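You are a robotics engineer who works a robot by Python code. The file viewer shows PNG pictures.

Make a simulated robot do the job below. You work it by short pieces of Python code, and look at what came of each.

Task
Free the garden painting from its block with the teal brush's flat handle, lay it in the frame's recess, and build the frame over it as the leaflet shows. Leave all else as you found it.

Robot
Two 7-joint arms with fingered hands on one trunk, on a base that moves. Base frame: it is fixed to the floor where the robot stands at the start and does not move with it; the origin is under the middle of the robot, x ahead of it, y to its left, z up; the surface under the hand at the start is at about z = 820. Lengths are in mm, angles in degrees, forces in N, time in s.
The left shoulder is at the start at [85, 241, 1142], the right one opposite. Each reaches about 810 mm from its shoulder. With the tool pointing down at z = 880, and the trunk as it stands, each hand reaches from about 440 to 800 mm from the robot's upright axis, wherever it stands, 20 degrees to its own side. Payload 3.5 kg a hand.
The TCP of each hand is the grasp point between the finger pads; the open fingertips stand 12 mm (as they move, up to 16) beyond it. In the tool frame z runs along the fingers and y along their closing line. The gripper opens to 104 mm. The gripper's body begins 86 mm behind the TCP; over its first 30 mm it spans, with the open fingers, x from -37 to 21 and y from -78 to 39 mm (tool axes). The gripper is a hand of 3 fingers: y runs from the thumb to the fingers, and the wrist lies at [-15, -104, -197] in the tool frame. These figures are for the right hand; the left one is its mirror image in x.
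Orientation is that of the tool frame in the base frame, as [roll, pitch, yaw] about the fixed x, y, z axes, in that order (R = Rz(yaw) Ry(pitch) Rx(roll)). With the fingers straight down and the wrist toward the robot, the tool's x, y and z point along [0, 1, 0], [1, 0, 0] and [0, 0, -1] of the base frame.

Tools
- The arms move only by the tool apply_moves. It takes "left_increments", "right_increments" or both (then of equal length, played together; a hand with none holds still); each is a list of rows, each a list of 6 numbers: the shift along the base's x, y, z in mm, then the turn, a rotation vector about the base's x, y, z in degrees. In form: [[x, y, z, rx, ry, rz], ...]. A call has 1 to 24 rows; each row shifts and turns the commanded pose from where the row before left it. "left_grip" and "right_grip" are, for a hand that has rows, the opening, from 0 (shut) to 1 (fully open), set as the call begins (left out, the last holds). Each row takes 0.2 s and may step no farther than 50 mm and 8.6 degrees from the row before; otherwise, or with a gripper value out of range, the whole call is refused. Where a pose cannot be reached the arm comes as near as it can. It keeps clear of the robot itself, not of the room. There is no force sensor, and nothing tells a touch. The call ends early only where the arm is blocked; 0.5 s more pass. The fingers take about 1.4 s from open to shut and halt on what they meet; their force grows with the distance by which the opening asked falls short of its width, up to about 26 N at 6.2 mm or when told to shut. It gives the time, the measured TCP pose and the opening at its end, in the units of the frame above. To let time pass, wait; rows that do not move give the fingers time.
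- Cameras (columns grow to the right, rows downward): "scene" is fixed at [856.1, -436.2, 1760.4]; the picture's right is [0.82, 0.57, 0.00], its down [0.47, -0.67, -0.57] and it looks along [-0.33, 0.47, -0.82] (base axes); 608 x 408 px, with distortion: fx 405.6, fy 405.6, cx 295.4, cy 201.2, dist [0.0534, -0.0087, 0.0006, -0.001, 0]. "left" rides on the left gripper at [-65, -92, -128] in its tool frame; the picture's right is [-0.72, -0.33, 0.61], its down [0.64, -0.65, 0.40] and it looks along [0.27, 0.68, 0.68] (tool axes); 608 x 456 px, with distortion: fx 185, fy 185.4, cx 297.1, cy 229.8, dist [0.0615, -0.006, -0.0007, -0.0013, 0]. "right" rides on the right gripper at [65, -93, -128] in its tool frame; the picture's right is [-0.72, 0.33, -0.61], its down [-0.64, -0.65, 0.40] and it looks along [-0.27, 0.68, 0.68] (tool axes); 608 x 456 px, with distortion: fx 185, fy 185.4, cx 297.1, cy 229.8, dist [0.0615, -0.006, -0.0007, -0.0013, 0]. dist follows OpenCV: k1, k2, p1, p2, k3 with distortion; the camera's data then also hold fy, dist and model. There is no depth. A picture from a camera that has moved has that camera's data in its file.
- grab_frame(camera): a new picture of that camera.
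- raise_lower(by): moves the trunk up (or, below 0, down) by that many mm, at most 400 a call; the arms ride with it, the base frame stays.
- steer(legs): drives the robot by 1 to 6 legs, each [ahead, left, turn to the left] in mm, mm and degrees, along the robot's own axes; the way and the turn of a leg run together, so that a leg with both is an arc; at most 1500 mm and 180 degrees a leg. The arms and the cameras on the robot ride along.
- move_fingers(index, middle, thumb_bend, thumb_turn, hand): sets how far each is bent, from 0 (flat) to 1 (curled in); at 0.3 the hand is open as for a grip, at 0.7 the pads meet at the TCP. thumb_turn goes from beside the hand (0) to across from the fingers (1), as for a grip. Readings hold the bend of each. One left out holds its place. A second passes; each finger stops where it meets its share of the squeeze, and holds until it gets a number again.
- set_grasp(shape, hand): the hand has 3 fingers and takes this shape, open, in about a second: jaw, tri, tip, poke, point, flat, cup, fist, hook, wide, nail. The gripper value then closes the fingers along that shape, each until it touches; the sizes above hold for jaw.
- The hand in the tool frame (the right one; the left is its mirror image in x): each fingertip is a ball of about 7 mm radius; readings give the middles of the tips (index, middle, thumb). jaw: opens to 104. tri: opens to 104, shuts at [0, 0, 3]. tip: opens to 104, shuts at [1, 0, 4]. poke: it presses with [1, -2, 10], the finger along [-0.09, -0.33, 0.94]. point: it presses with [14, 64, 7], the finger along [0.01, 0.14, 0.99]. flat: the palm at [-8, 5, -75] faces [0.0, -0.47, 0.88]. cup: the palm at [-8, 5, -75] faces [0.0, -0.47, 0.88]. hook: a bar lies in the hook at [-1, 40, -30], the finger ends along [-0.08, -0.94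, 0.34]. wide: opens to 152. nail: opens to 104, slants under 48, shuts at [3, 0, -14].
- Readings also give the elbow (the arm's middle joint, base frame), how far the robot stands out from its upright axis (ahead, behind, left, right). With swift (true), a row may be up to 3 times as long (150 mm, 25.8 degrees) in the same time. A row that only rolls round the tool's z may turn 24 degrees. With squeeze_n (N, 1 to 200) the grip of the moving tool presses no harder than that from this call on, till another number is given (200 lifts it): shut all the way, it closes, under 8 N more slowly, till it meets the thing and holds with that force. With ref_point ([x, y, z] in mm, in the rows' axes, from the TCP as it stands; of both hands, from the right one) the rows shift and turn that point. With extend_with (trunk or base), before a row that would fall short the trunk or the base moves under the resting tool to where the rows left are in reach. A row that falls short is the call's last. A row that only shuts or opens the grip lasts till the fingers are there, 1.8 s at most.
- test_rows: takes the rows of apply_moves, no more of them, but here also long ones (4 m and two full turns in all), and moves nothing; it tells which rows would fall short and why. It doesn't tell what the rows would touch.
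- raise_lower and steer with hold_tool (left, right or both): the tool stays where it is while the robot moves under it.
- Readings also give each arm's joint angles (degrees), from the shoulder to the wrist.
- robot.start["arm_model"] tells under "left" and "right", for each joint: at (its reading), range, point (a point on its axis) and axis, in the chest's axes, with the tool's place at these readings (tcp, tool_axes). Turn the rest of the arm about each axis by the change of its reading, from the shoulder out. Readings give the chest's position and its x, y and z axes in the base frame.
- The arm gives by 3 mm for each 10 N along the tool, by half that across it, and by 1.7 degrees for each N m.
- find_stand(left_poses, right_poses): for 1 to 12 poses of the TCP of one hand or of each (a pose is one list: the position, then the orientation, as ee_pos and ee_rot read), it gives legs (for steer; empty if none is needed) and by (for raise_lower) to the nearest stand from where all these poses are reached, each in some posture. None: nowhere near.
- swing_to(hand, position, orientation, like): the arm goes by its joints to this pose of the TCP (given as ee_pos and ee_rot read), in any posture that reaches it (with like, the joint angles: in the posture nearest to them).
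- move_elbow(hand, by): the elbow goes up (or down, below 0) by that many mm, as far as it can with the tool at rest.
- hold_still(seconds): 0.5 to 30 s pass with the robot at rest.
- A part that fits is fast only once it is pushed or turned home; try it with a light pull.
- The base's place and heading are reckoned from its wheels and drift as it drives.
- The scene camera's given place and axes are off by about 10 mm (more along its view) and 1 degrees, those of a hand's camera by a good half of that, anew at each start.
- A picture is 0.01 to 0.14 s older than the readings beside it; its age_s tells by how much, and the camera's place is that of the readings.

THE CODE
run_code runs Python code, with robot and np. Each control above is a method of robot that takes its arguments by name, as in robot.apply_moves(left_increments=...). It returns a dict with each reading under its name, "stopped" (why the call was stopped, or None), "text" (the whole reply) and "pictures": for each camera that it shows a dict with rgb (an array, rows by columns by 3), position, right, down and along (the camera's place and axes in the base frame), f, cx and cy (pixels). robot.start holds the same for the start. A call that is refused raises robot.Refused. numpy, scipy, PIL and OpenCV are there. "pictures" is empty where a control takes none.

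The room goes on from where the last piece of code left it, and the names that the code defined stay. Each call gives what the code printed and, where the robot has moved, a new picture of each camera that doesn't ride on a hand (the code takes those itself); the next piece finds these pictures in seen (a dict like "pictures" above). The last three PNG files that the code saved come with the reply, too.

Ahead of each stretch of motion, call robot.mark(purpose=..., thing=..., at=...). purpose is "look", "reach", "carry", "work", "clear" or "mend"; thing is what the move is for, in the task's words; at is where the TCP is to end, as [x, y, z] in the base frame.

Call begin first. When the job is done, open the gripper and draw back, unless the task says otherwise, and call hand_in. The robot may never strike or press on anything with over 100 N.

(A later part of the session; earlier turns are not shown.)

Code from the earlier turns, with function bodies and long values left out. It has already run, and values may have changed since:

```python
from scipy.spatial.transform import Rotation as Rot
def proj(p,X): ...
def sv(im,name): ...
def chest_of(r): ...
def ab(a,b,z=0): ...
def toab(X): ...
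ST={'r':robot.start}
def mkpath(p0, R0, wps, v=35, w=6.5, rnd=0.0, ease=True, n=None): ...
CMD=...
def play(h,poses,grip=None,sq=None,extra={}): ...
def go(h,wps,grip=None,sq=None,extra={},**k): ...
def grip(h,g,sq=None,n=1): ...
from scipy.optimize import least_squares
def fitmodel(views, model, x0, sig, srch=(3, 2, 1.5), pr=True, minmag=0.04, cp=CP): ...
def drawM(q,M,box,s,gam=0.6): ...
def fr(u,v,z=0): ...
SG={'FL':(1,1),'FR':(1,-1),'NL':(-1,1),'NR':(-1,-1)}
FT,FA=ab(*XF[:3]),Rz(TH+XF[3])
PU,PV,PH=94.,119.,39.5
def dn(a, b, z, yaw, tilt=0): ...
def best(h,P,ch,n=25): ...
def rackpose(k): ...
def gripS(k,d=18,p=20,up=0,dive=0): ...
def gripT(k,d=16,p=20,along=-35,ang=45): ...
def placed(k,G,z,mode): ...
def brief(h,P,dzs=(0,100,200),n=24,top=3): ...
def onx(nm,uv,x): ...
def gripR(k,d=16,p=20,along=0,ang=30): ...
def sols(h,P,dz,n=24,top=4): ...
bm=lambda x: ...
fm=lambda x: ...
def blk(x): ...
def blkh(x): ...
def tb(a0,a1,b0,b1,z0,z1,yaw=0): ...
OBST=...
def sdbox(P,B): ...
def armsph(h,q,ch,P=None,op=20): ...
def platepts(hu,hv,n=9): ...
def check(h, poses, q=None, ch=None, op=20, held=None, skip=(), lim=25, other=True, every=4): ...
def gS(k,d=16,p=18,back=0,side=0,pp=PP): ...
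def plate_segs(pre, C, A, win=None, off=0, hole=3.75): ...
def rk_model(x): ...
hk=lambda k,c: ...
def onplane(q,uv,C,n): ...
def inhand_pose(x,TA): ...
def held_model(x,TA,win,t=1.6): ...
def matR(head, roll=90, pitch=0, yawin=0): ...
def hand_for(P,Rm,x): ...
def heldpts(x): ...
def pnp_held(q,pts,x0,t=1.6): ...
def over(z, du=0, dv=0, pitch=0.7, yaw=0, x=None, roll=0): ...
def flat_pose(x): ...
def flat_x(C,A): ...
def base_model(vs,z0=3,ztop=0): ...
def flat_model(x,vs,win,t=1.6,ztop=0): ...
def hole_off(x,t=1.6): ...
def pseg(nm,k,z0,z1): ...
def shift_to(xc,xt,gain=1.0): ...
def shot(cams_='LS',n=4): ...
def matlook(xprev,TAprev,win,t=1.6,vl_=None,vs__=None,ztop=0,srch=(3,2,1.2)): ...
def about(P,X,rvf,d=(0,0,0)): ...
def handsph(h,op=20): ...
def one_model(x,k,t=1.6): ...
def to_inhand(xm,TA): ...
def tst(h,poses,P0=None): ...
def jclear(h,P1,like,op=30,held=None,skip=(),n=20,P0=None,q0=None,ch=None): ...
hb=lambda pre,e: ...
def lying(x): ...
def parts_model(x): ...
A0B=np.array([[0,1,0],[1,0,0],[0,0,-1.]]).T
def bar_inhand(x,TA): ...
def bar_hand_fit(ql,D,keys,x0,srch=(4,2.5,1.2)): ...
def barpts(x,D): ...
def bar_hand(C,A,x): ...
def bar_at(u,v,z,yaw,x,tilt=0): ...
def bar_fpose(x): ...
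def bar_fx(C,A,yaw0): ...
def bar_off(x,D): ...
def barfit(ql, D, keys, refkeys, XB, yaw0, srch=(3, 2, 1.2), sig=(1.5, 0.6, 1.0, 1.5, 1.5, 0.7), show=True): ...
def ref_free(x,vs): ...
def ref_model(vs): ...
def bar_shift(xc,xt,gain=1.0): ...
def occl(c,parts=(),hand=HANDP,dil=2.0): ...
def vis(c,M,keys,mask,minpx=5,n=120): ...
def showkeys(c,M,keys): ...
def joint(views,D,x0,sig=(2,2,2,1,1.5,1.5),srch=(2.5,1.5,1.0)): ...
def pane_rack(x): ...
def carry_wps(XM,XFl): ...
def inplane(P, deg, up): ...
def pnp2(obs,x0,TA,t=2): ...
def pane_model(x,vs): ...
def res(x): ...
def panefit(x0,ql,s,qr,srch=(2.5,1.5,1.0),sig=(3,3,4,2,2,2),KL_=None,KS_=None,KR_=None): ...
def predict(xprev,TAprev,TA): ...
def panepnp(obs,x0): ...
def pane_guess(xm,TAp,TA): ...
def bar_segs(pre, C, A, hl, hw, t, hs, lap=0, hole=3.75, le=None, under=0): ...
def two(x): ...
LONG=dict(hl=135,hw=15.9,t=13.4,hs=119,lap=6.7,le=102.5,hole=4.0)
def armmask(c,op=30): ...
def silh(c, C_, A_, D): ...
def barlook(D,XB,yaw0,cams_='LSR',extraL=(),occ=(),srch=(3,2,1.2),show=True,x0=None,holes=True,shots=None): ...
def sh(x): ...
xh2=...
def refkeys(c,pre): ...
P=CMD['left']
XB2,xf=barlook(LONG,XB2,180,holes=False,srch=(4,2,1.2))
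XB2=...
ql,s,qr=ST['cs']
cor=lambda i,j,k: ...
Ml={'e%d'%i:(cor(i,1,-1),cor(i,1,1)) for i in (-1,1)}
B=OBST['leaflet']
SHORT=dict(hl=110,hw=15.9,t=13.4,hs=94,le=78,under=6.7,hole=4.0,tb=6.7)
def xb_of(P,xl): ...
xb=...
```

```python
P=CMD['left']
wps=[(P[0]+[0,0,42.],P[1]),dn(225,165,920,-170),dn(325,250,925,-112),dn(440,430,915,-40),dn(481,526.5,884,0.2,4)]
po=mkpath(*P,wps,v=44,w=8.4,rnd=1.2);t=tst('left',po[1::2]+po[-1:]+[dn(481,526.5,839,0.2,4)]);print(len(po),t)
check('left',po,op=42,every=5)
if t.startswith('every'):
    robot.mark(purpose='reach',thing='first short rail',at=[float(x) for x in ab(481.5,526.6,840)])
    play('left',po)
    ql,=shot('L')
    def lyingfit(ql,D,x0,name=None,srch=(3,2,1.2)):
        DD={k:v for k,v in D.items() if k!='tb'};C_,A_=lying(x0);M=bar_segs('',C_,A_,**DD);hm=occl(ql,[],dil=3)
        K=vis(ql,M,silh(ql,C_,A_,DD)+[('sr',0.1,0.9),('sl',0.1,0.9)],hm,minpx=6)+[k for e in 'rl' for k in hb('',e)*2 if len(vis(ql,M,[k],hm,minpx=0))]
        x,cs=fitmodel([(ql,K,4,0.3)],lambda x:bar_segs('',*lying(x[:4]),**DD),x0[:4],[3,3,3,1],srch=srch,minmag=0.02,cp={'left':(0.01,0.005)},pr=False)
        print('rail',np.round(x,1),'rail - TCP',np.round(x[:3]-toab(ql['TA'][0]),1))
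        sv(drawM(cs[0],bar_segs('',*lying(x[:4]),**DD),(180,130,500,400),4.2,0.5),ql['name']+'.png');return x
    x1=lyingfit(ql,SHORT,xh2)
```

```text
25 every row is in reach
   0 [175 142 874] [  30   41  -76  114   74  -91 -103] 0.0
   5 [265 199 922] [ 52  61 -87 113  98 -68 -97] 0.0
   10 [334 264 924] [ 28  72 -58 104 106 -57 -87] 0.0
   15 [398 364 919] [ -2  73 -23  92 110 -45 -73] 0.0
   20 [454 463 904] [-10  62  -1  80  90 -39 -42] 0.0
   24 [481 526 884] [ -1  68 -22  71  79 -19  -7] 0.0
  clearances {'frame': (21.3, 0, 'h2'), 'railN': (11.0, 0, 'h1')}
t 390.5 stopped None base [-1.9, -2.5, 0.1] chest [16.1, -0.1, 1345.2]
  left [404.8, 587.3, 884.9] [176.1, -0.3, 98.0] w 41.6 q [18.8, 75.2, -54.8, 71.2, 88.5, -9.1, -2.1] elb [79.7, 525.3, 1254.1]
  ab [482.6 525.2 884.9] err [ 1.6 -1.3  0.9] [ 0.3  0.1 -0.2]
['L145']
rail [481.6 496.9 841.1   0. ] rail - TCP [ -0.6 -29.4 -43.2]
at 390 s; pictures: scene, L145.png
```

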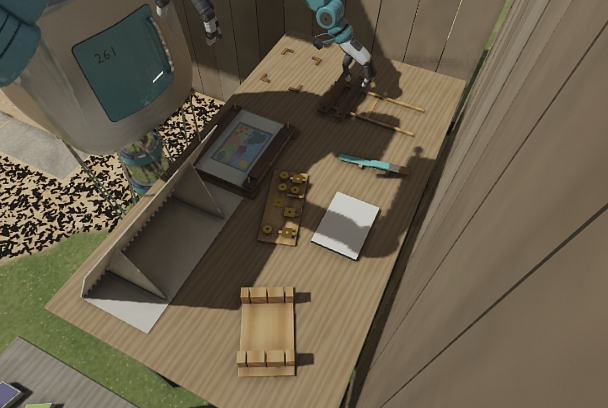

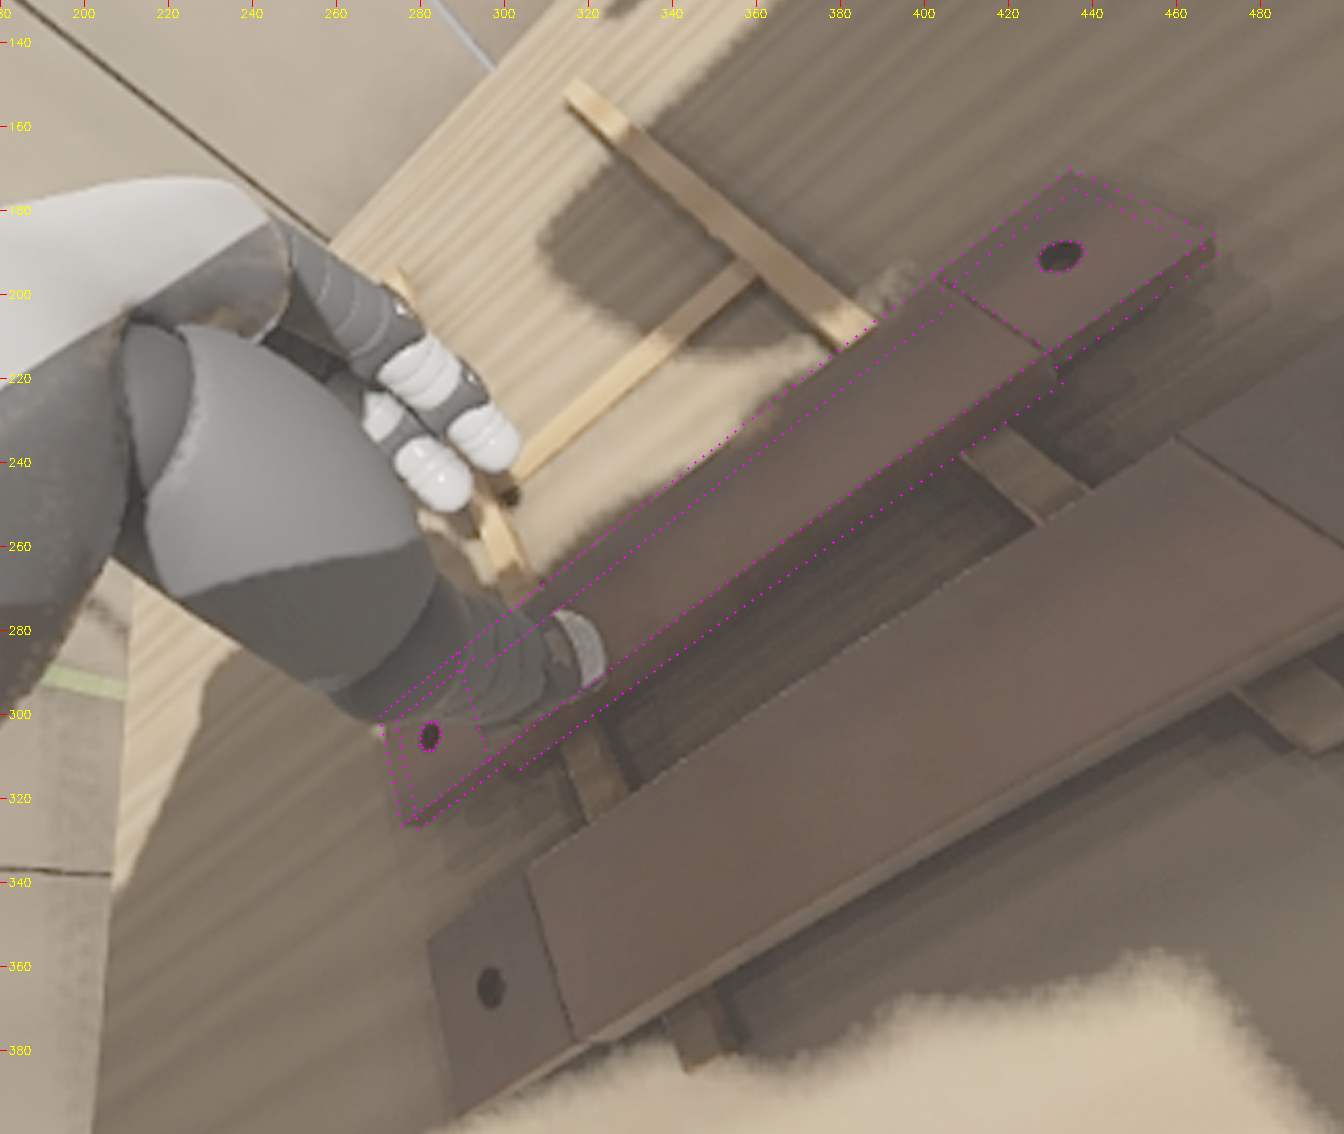

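```python
e=toab(ql['TA'][0]-CMD['left'][0]);a_,b_=x1[0]-0.4-e[0]*0.6,x1[1]+29.5-e[1]*0.6
po=mkpath(*CMD['left'],[dn(a_,b_,857,0.1,4),dn(a_,b_,839.5,0.1,4)],v=14);print(tst('left',po));play('left',po,grip=0.40)
ql,=shot('L',3);x=lyingfit(ql,SHORT,x1);d=x[:3]-toab(ql['TA'][0]);print(ST['r']['left_fingertips'])
def heldfit(ql,D,x0,srch=(4,2.5,1.2)):
    DD={k:v for k,v in D.items() if k!='tb'};C_,A_=bar_inhand(x0,ql['TA']);M=bar_segs('',C_,A_,**DD);hm=occl(ql,[],dil=2)
    K=vis(ql,M,silh(ql,C_,A_,DD)+[('sr',0.1,0.9),('sl',0.1,0.9)],hm,minpx=6)+[k for e in 'rl' for k in hb('',e)*2 if len(vis(ql,M,[k],hm,minpx=0))]
    return bar_hand_fit(ql,DD,K,x0,srch)
if abs(d[0])<2.8 and -0.8<d[2]<2.2:
    xb0=xb_of(ql['TA'],x)
    grip('left',0.0,16)
    robot.mark(purpose='carry',thing='first short rail',at=[float(x) for x in fr(30,-PV,22)])
    P=CMD['left'];go('left',[(P[0]+np.array([0,0,22.]),P[1]),(P[0]+ab(-4,-8,52),P[1])],v=14,rnd=0.4);print(ST['r']['left_fingertips'])
    ql,=shot('L');print(np.round(xb0,1));XB=heldfit(ql,SHORT,xb0)
```

```text
every row is in reach
t 392.0 stopped None base [-1.9, -2.5, 0.1] chest [16.0, -0.1, 1345.2]
  left [401.3, 588.9, 838.0] [176.1, -0.3, 98.0] w 41.6 q [14.0, 65.6, -45.7, 60.7, 103.3, -10.7, -25.7] elb [82.0, 506.6, 1208.0]
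  ab [479.4 527.3 838. ] err [-1.1  0.8 -1.5] [ 0.3  0.1 -0.1]
['L146']
rail [4.815e+02 4.968e+02 8.395e+02 1.000e-01] rail - TCP [  1.6 -30.6   1. ]
[[-6.0, 28.1, 4.1], [11.4, 28.4, 3.7], [0.8, -29.2, 2.6]]
t 393.2 stopped None base [-1.9, -2.5, 0.1] chest [16.0, 0.0, 1345.2]
  left [401.3, 589.1, 838.0] [176.1, -0.3, 98.0] w 27.3 q [14.1, 65.7, -45.8, 60.7, 103.2, -10.6, -25.6] elb [82.0, 506.6, 1208.0]
  ab [479.4 527.5 838. ] err [-1.1  1.  -1.5] [ 0.3  0.1 -0.1]
  tips [[-6.2, 18.0, 4.4], [11.2, 17.8, 4.1], [0.3, -23.3, 3.0]] bend [0.62, 0.62, 0.57, 1.0]
t 394.8 stopped None base [-1.9, -2.5, 0.1] chest [16.0, 0.0, 1345.3]
  left [399.2, 578.9, 892.2] [175.9, 0.1, 98.0] w 24.7 q [19.8, 78.3, -58.2, 76.2, 72.6, -7.4, 16.8] elb [75.7, 533.7, 1269.2]
  ab [475.9 517.7 892.2] err [-0.6 -0.8  0.7] [-0.1 -0.1 -0.1]
[[-6.2, 18.0, 4.4], [11.2, 17.8, 4.1], [0.3, -23.3, 3.0]]
['L147']
[-30.6   1.7  -1.    3.9  -0.2  -0.1]
x [-27.79, 0.59, -1.11, 1.61, -0.05, -0.51]
sd [0.47, 0.4, 0.51, 1.12, 0.52, 0.4]
    left [0.0, -0.0, 0.0, -0.0, -0.0, -0.0] [-0.35, 0.15, -0.26, 0.24, 0.01, 0.52, 0.52, 0.52, 0.52, -0.06, 0.08, 0.08, -0.13, -0.06, 0.08, 0.08, -0.13]
at 395 s; pictures: scene, L146.png, L147.png
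```

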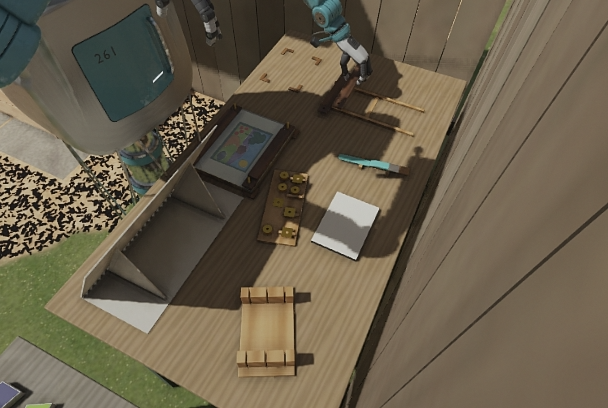

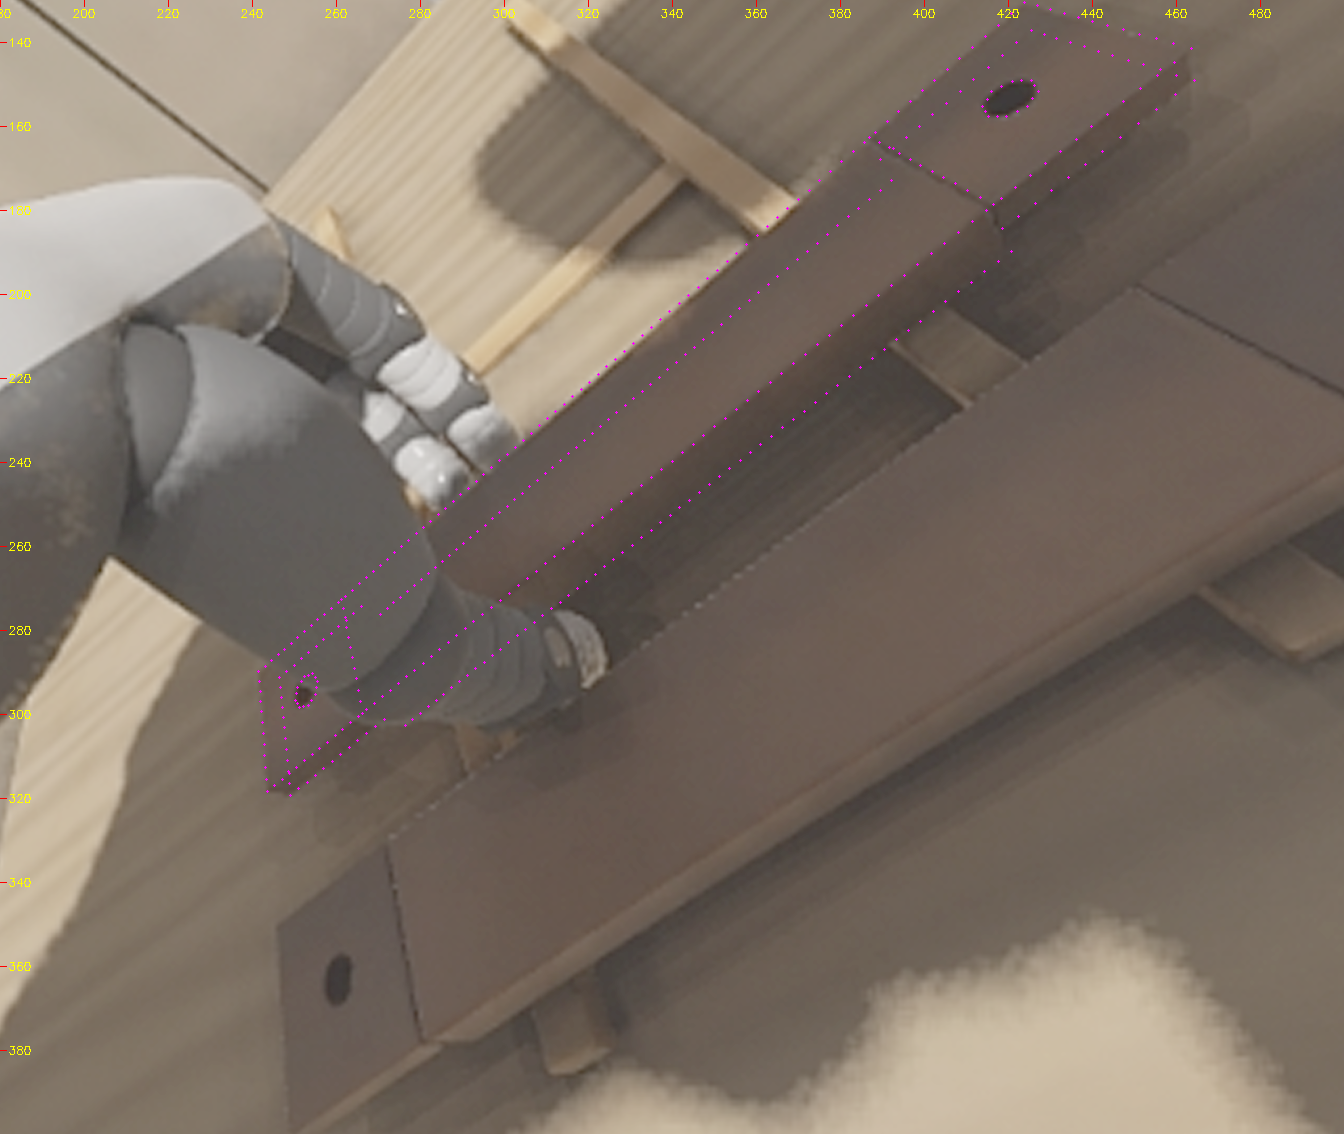

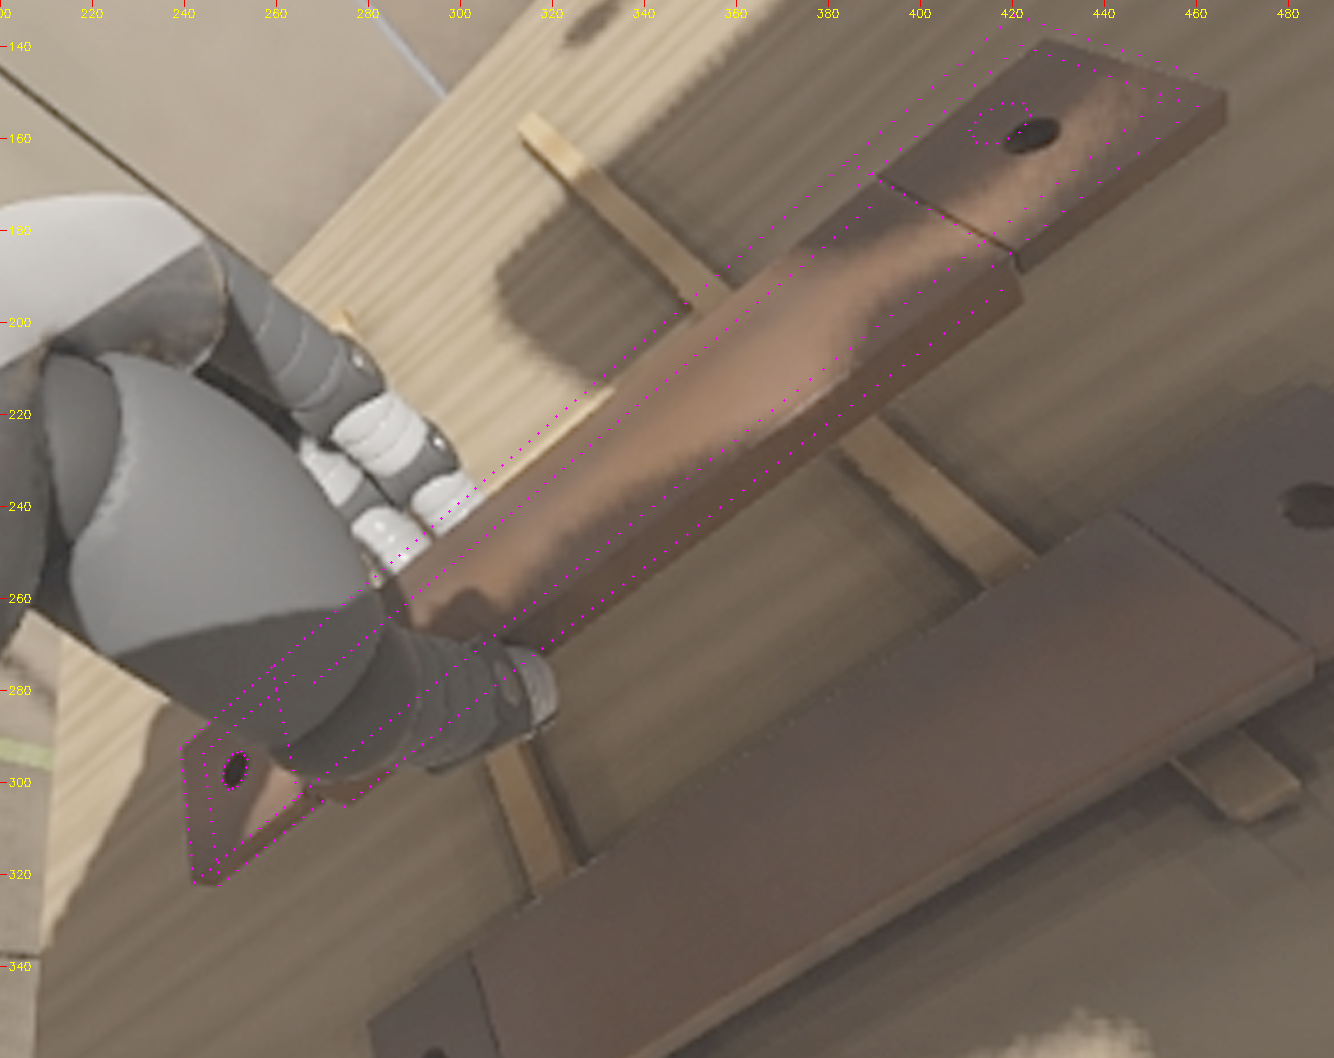

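```python
def barpnp(c,pts,x0):
    def res(x):
        C_,A_=bar_inhand(x,c['TA']);return np.r_[np.concatenate([proj(c,[C_+A_@np.array(p,float)])[0]-np.array(uv) for p,uv in pts]),(x-x0)/np.array([3,1.5,2,4,6,4])*0.5]
    so=least_squares(res,x0);print('pnp',np.round(so.x,1).tolist(),np.round(so.fun[:-6],1).tolist());return so.x
xi=barpnp(ql,[((0,-94,0),(424,159.3)),((0,94,0),(251.3,297.3)),((15.5,-109.5,0),(427,138.5)),((-15.5,-109.5,0),(466.5,150)),((15.5,109.5,0),(239.5,292.5)),((-15.5,109.5,0),(242,321)),((-15.5,-78,-13.2),(422,195))],xb0)
XB=heldfit(ql,SHORT,xi,srch=(2,1.5,1.0))
```

```text
pnp [-30.2, -1.4, 0.2, 3.0, 2.0, -0.3] [-0.2, 0.5, 0.0, -0.2, -0.1, -0.7, -0.7, 0.0, 0.0, -0.2, -0.2, 0.1, 1.1, 0.2]
x [-31.29, -1.24, 0.51, 4.24, 2.86, -0.98]
sd [0.36, 0.16, 0.21, 0.72, 0.3, 0.23]
    left [-0.0, 0.0, 0.0, 0.0, -0.0, 0.0] [-0.2, -0.09, -0.04, 0.36, 0.29, -0.29, 0.14, -0.03, 0.06, 0.01, -0.04, -0.19, -0.05, -0.16, -0.18, -0.03, 0.06, 0.01, -0.04, -0.19, -0.05, -0.16, -0.18, 0.09, -0.16, -0.14, -0.17, -0.06, 0.15, 0.09, -0.16, -0.14, -0.17, -0.06, 0.15]
at 395 s; pictures: L147.png
```

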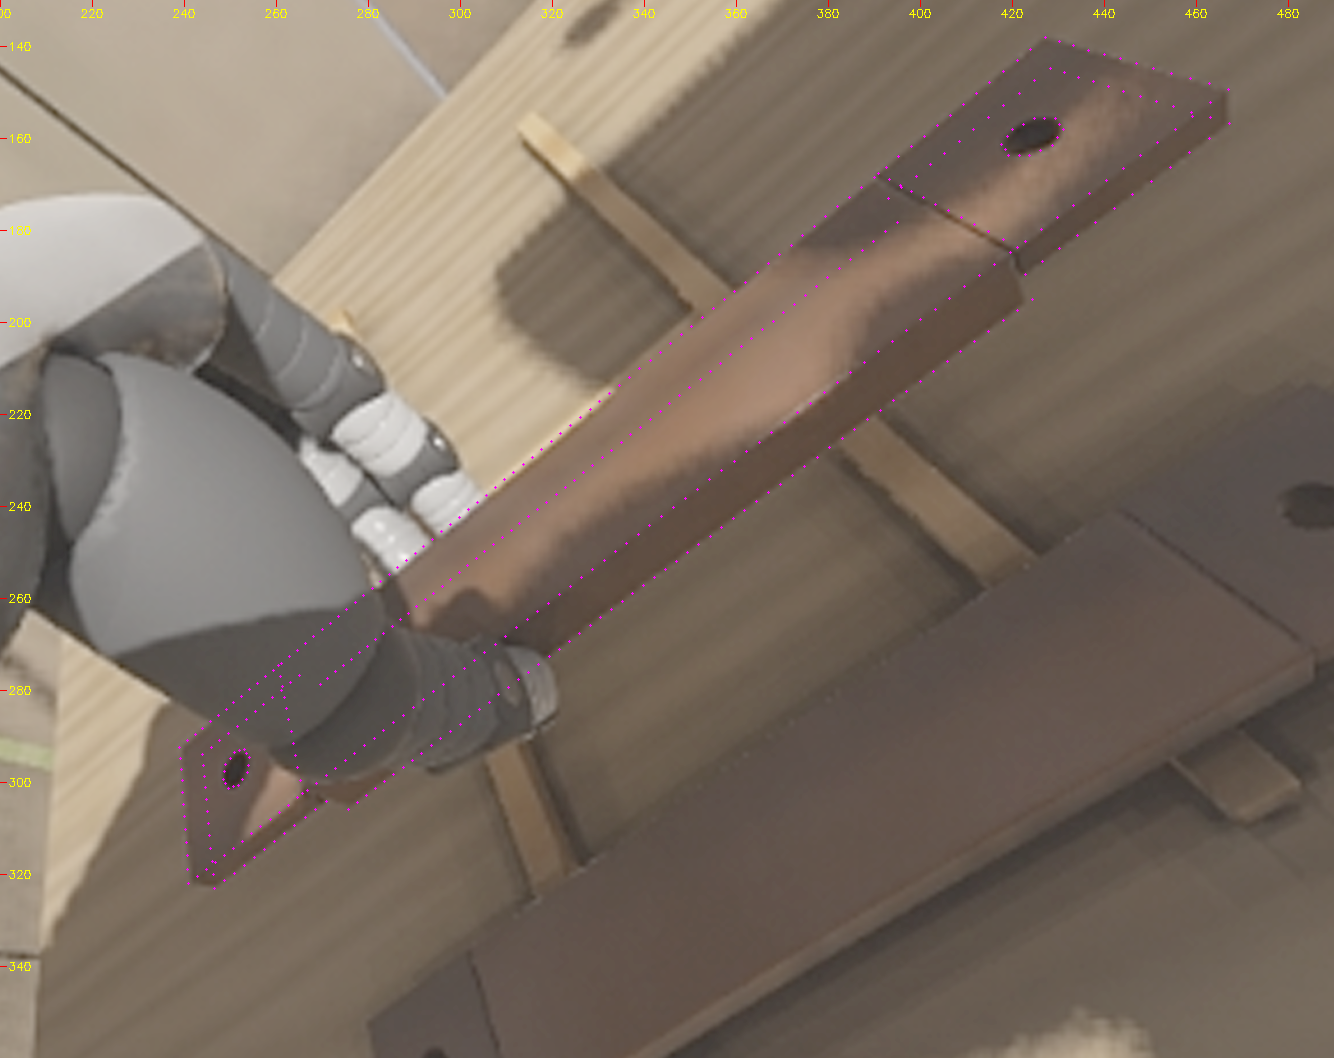

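```python
def barpts(x,D):
    C_,A_=bar_inhand(x,(np.zeros(3),np.eye(3)));un=D.get('under',0)
    return np.array([C_+A_@np.array([w,l,-D['t']+(un if abs(l)>D.get('le',999)+0.1 else 0)]) for w in (-D['hw'],0,D['hw']) for l in np.r_[np.linspace(-D['hl'],D['hl'],9),-D.get('le',0),D.get('le',0),-D['hs'],D['hs']]])
wps=[bar_at(130,200,922,-55,XB),bar_at(20,-20,912,-88,XB),bar_at(3,-PV+4,897,-90,XB),bar_at(0,-PV+1,890,-90,XB)]
po=mkpath(*CMD['left'],wps,v=38,w=7.5,rnd=1.3);t=tst('left',po+[bar_at(0,-PV,856,-90,XB)]);print(len(po),t)
check('left',po,op=30,held=barpts(XB,SHORT),every=3)
check('left',[bar_at(0,-PV,z,-90,XB) for z in (890,875,856)],q=[29,42,-66,112,58,-47,-26],op=40,every=3)
```

```text
19 every row is in reach
   0 [473 509 893] [ 18  78 -56  77  85  -8   2] 0.0
   3 [454 450 904] [ -5  75 -25  83 111 -21 -45] 0.0
   6 [434 388 916] [ -9  65  -8  87 103 -43 -58] 0.0
   9 [401 305 919] [ -2  66 -20  97 101 -45 -61] 0.0
   12 [357 203 914] [ 16  66 -46 109  92 -41 -53] 0.0
   15 [319 100 907] [ 32  55 -68 113  76 -41 -39] 0.0
   18 [303  23 889] [ 35  42 -74 109  63 -43 -27] 0.0
  clearances {'leaflet': (14.6, 18, 'h12'), 'postFR': (7.8, 18, 'held'), 'postNR': (7.8, 18, 'held'), 'gusset1': (24.4, 18, 'h7'), 'railF': (18.6, 18, 'held'), 'railN': (18.6, 18, 'held')}
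   0 [303  22 889] [ 34  42 -73 109  63 -44 -27] 0.0
   2 [303  22 855] [ 32  40 -74 102  65 -40 -33] 0.0
  clearances {'leaflet': (14.0, 0, 'h12'), 'gusset1': (20.7, 2, 'h7'), 'frame': (0.5, 2, 'h2'), 'table': (22.7, 2, 'h2')}
at 395 s; pictures: scene
```

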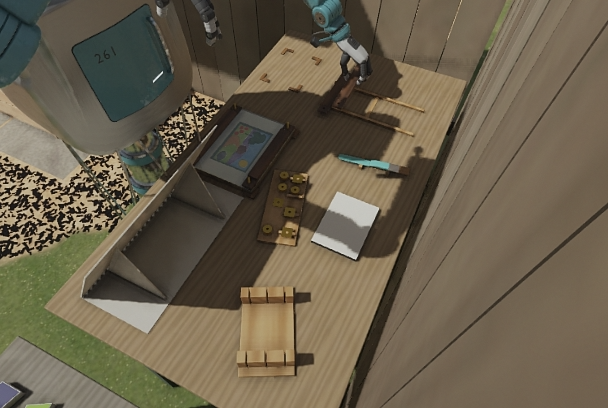

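```python
play('left',po);print(ST['r']['left_fingertips'])
sh_=shot('LSR',5);ql=sh_[0]
XB2=heldfit(ql,SHORT,XB,srch=(5,3,1.5))
RAILS=[bar_segs('',*bar_fpose([PU+0.8,-0.9,856,180,0,0]),**LONG),bar_segs('',*bar_fpose([-PU-1,-0.3,855.3,180,0,0]),**LONG)]
XB2,xf=barlook(SHORT,XB2,-90,shots=sh_,occ=RAILS[:0])
```

```text
t 399.0 stopped None base [-1.9, -2.5, 0.1] chest [15.8, -0.1, 1345.5]
  left [298.9, 64.7, 889.0] [175.9, 3.0, 7.5] w 24.9 q [26.3, 39.2, -62.2, 108.7, 62.0, -49.9, -32.0] elb [145.3, 411.5, 1122.7]
  ab [305.   22.5 889. ] err [ 2.3 -0.2 -0.1] [0.17 0.17 0.12]
[[-6.2, 18.0, 4.4], [11.2, 17.8, 4.1], [0.3, -23.3, 3.0]]
['L148', 'S85', 'R46']
x [-30.99, -1.32, 1.25, 5.59, 3.54, -0.69]
sd [0.38, 0.16, 0.23, 0.63, 0.32, 0.25]
    left [-0.0, -0.0, 0.0, -0.0, -0.0, 0.0] [-0.12, -0.14, 0.0, 0.15, -0.56, -0.11, 0.05, 0.07, 0.31, -0.12, 0.36, 0.16, 0.38, 0.12, -0.03, 0.07, 0.31, -0.12, 0.36, 0.16, 0.38, 0.12, -0.03, -0.12, -0.39, -0.11, 0.02, -0.15, -0.08, -0.12, -0.39, -0.11, 0.02, -0.15, -0.08]
pose [2.07, -118.62, 890.47, -90.24, 0.38, 1.84]
holes - posts (u,v,gap) {'NR': [2.1, 1.0, 10.5], 'FR': [2.1, 0.2, 11.8]}
in hand [-30.85, -1.4, 1.15, 5.99, 3.45, -0.64]
at 399 s; pictures: scene, L148.png
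```

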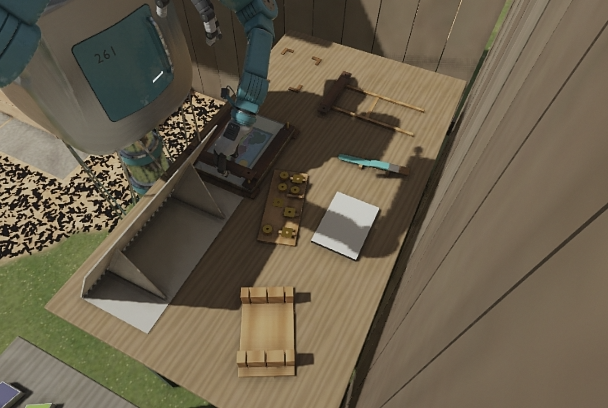

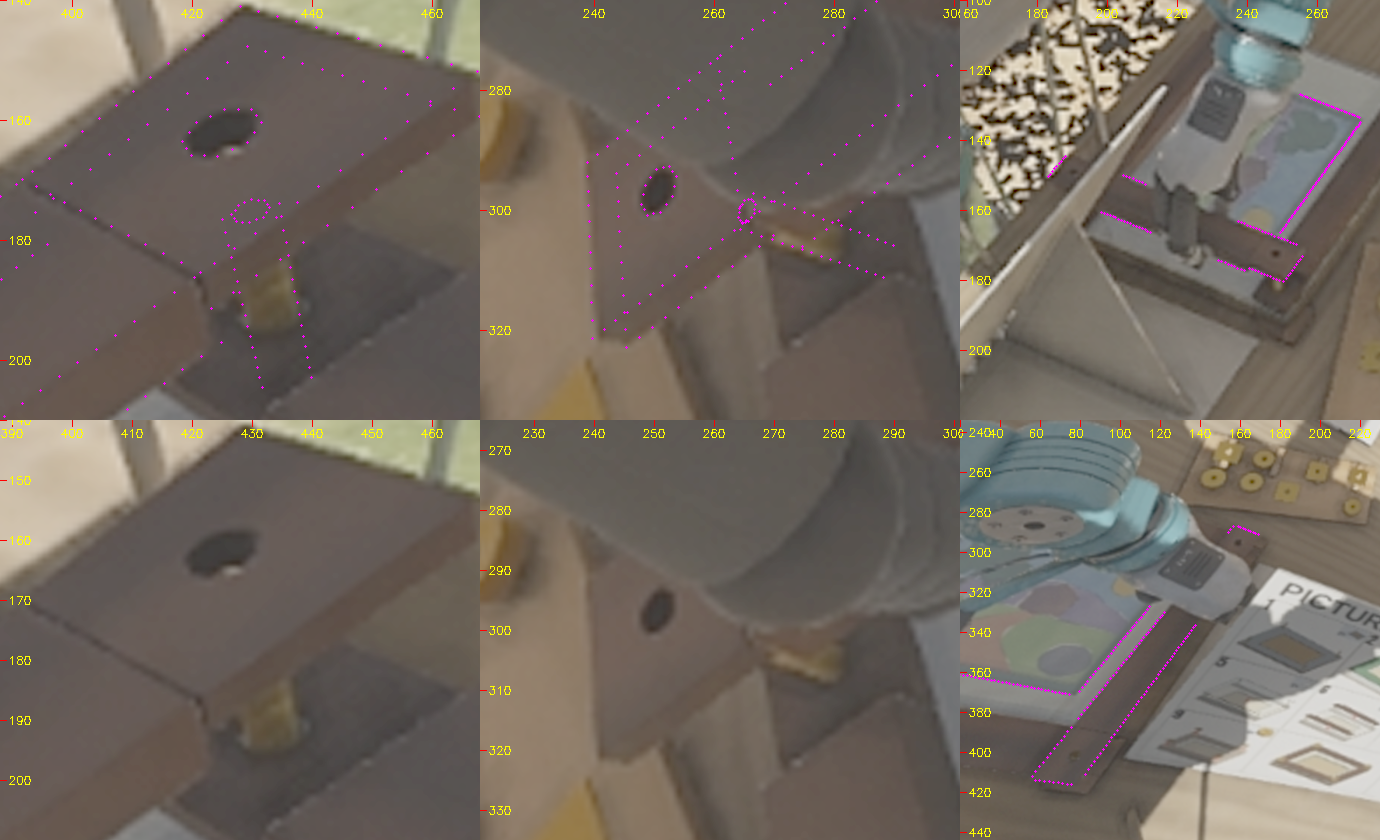

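```python
XB=XB2;go('left',[bar_shift(xf,[0.3,-PV-0.2,882.3,-90,0,0.7])],v=4);print(ST['r']['left_fingertips'])
XB,xf=barlook(SHORT,XB,-90)
```

```text
t 400.3 stopped None base [-1.9, -2.5, 0.1] chest [16.0, -0.2, 1345.5]
  left [295.6, 63.8, 880.3] [174.5, 3.2, 7.4] w 24.9 q [25.1, 39.3, -62.3, 107.2, 63.7, -47.5, -34.7] elb [144.0, 409.4, 1119.3]
  ab [301.6  22.  880.3] err [ 0.7 -0.1 -0.4] [-0.08  0.02 -0.13]
[[-6.2, 18.0, 4.4], [11.2, 17.8, 4.1], [0.3, -23.3, 3.0]]
['L149', 'S86', 'R47']
pose [-1.45, -118.98, 881.88, -90.15, 0.32, 0.01]
holes - posts (u,v,gap) {'NR': [-1.4, 0.3, 2.1], 'FR': [-1.4, -0.2, 3.1]}
in hand [-31.01, -1.47, 1.15, 5.59, 3.62, -0.71]
at 400 s; pictures: scene, L149.png
```

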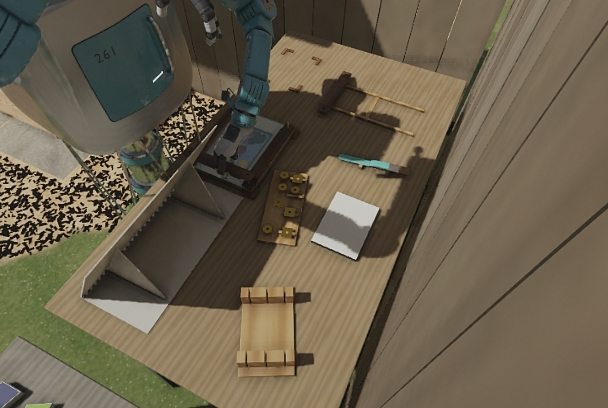

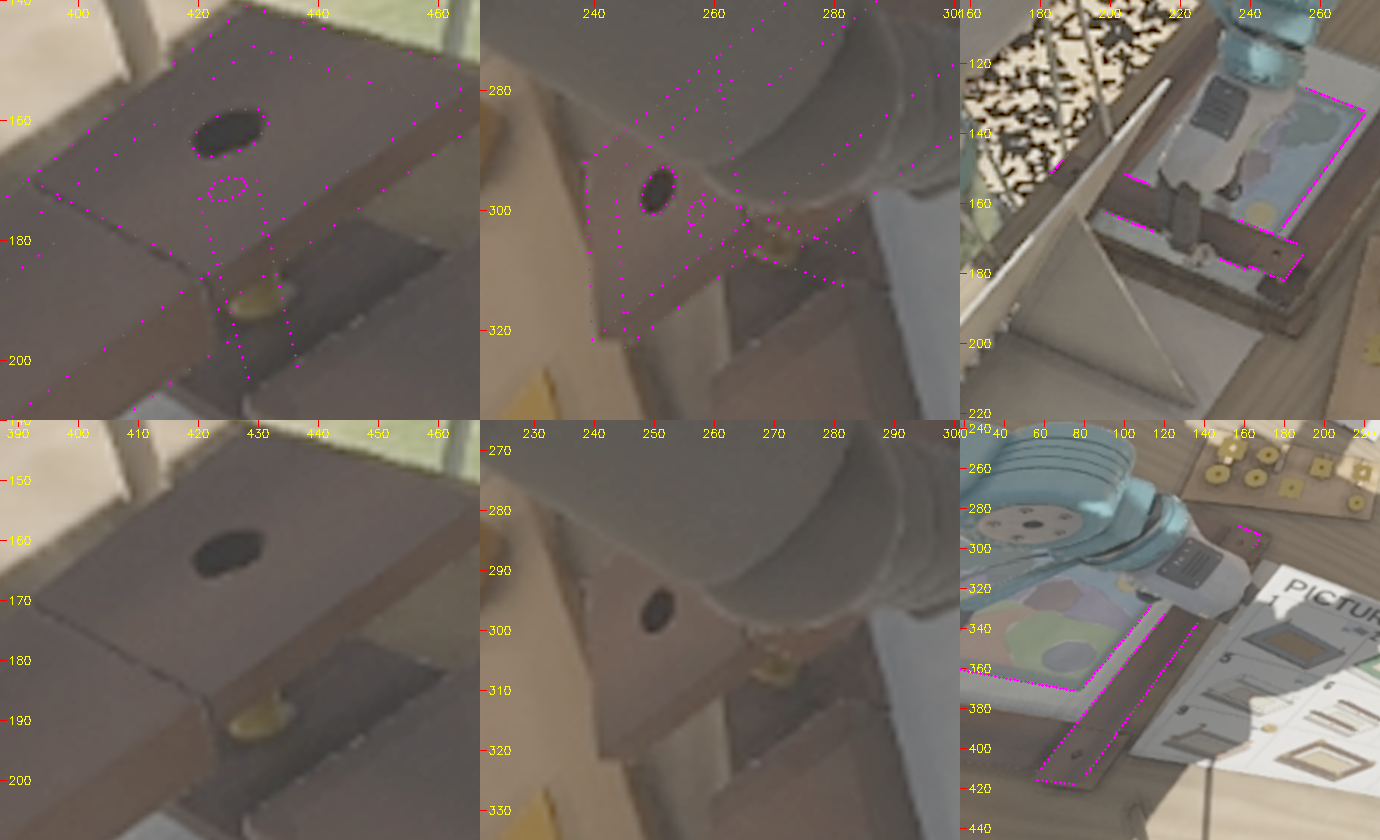

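```python
Pn=bar_shift(xf,[-0.4,-PV-0.1,881.2,-90.05,0.1,xf[5]])
play('left',[Pn]+[(Pn[0]+[0,0,-z],Pn[1]) for z in (2,5,8.5)]);print(ST['r']['left_fingertips'])
XB2,xf=barlook(SHORT,XB,-90)
```

```text
t 401.6 stopped None base [-1.9, -2.5, 0.1] chest [15.9, -0.1, 1345.5]
  left [294.5, 65.4, 871.2] [174.5, 3.2, 7.4] w 24.9 q [24.7, 38.8, -62.7, 105.2, 64.4, -46.3, -36.6] elb [142.4, 412.5, 1118.0]
  ab [300.7  23.8 871.2] err [-1.2  1.7 -0.2] [-0.08 -0.21 -0.24]
[[-6.2, 18.0, 4.4], [11.2, 17.8, 4.1], [0.3, -23.3, 3.0]]
['L150', 'S87', 'R48']
pose [-0.62, -118.1, 871.97, -90.06, 0.31, -0.39]
holes - posts (u,v,gap) {'NR': [-0.6, 1.0, -7.8], 'FR': [-0.6, 0.8, -6.8]}
in hand [-31.05, -1.39, 1.22, 5.19, 3.58, -0.78]
at 402 s; pictures: scene, L150.png
```

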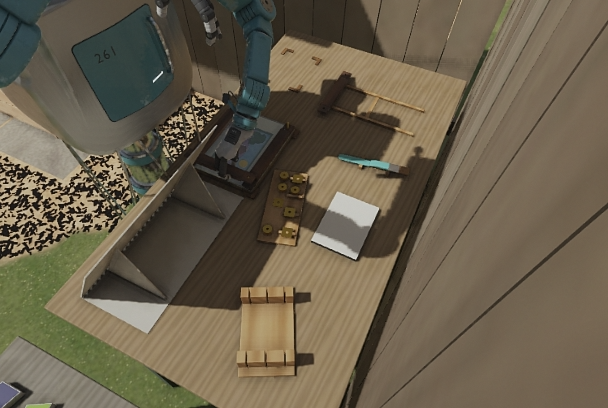

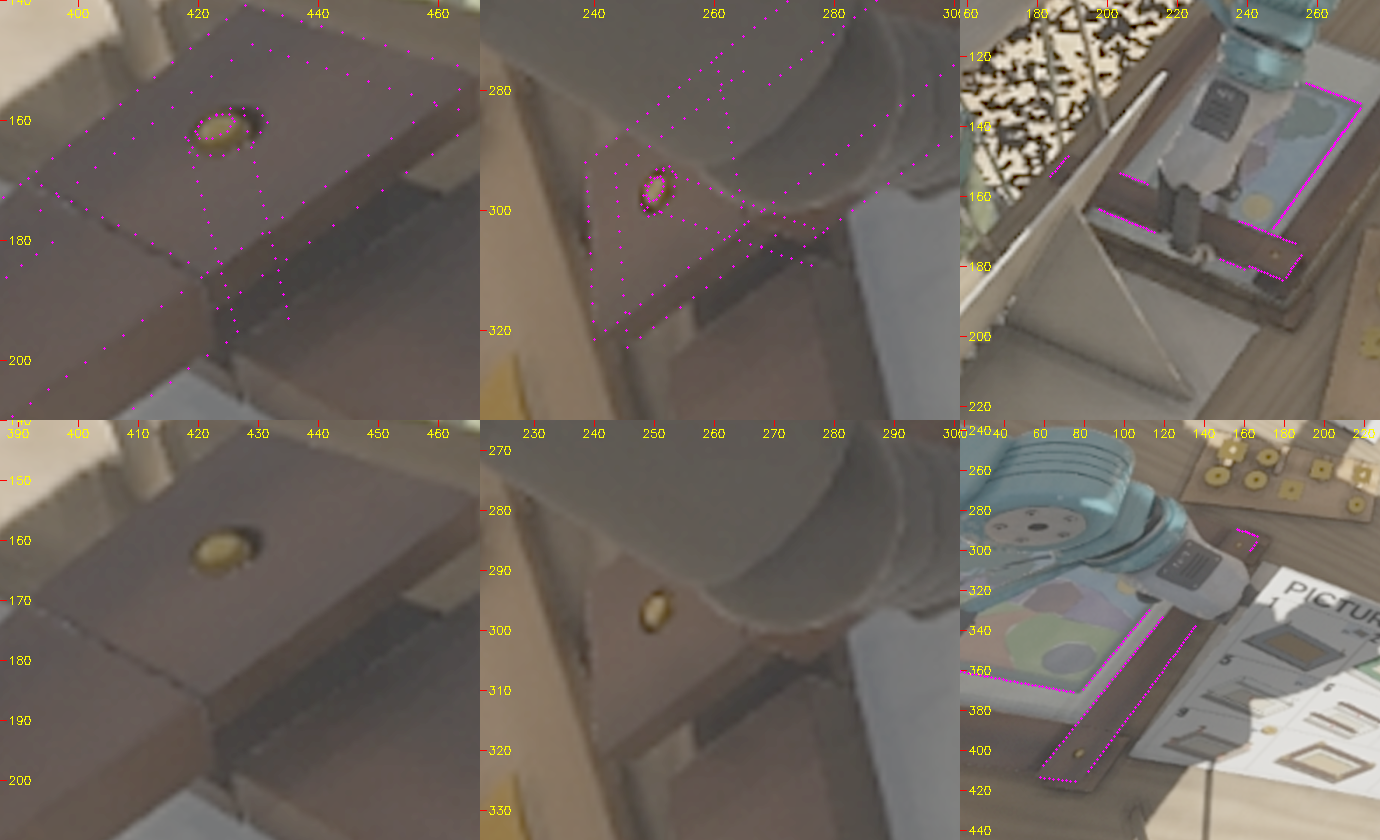

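```python
P=CMD['left'];po=[(P[0]+FA@np.array(d,float),P[1]) for d in [(0.4,-1.0,-1.5),(0.8,-2.0,-4.5),(0.8,-2.3,-7.5),(0.8,-2.3,-10.5),(0.8,-2.3,-13.5),(0.8,-2.3,-15.5)]]
play('left',po);print(ST['r']['left_fingertips'])
ST['pf']={'FL':19,'NL':19,'FR':25,'NR':25}
XB2,xf=barlook(SHORT,XB2,-90,holes=False,srch=(4,2,1.2))
```

```text
t 403.2 stopped None base [-1.9, -2.5, 0.1] chest [15.8, 0.4, 1345.6]
  left [297.3, 63.1, 857.5] [174.6, 3.1, 7.4] w 24.4 q [24.5, 37.4, -63.2, 102.2, 64.7, -45.2, -38.5] elb [140.2, 402.3, 1113.0]
  ab [303.2  21.1 857.5] err [0.4 1.3 1.6] [ 0.02 -0.31 -0.24]
[[-6.9, 17.7, 3.7], [11.2, 17.8, 4.1], [0.3, -23.3, 3.0]]
['L151', 'S88', 'R49']
pose [0.49, -119.25, 859.16, -89.8, 1.43, 0.53]
holes - posts (u,v,gap) {'NR': [0.7, -0.5, -22.5], 'FR': [0.6, 0.1, -17.8]}
in hand [-31.15, -2.15, 0.78, 6.03, 4.66, -0.97]
at 403 s; pictures: scene, L151.png
```

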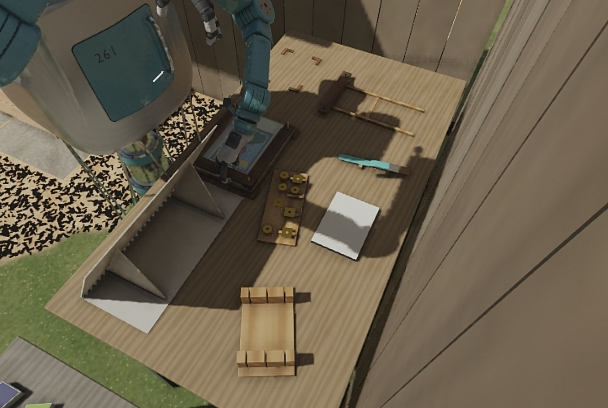

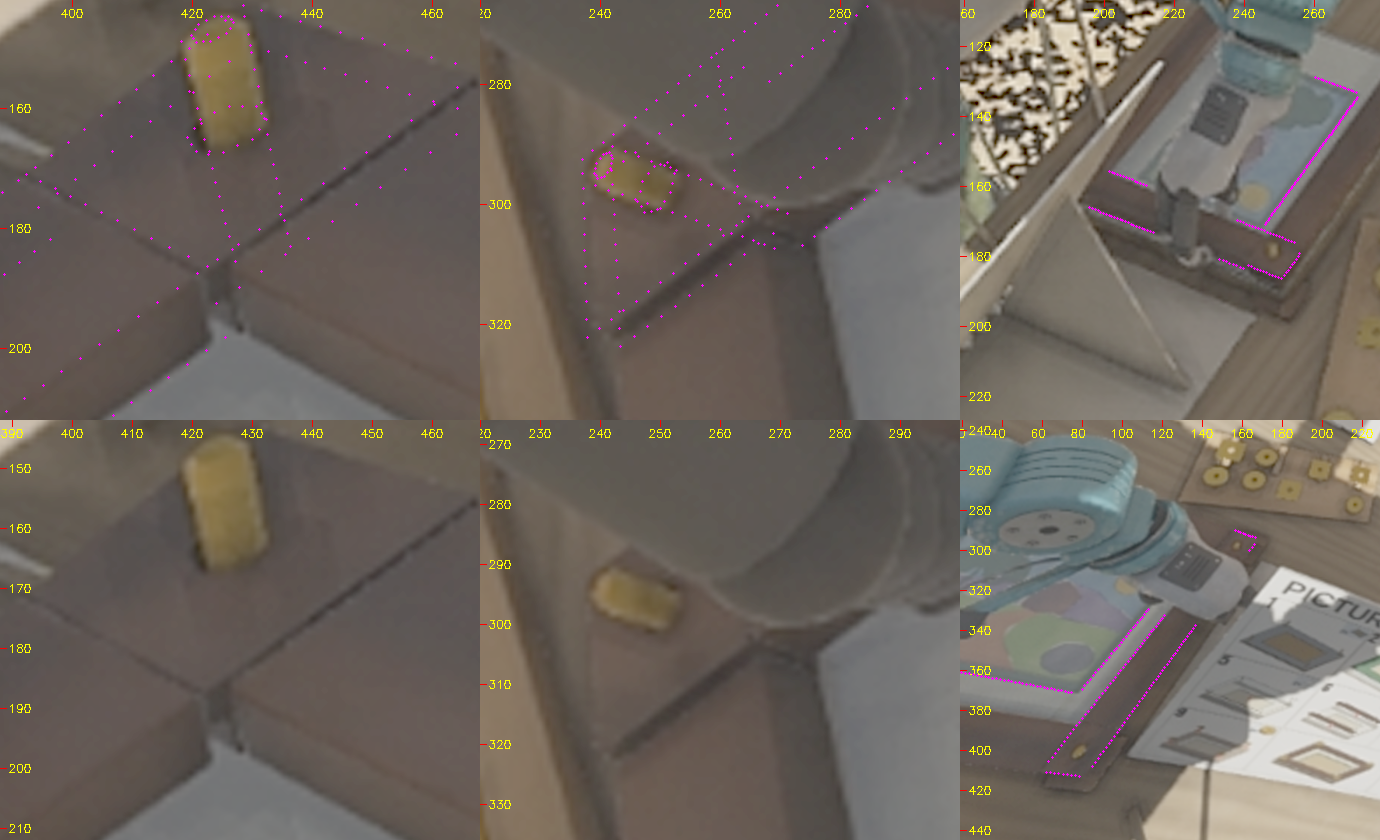

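```python
P=CMD['left'];X=P[0]
po=[about(P,X,(0,0,-0.3),(-0.4,-0.9,0.5)),about(P,X,(0,0.3,-0.6),(-0.8,-1.8,0.3)),about(P,X,(0,0.7,-0.7),(-0.8,-2.2,-1.0))]
play('left',po);print(ST['r']['left_fingertips'])
XB2,xf=barlook(SHORT,XB2,-90,holes=False,srch=(4,2,1.2))
```

```text
t 404.1 stopped None base [-1.9, -2.5, 0.1] chest [15.6, 0.4, 1345.6]
  left [296.8, 61.9, 858.4] [175.0, 3.9, 7.0] w 24.2 q [25.1, 36.9, -63.5, 101.5, 65.6, -46.1, -38.8] elb [146.4, 403.0, 1114.1]
  ab [302.5  20.  858.4] err [0.5 2.4 3.5] [ 0.43 -0.21  0.03]
[[-6.9, 17.7, 3.7], [11.1, 16.9, 3.9], [0.3, -23.3, 3.0]]
['L152', 'S89', 'R50']
pose [0.74, -119.28, 859.28, -89.84, 1.43, 1.69]
holes - posts (u,v,gap) {'NR': [0.9, -0.3, -22.4], 'FR': [0.9, 0.2, -17.7]}
in hand [-30.93, -2.6, 0.66, 6.72, 5.5, -1.34]
at 404 s; pictures: scene, L152.png
```

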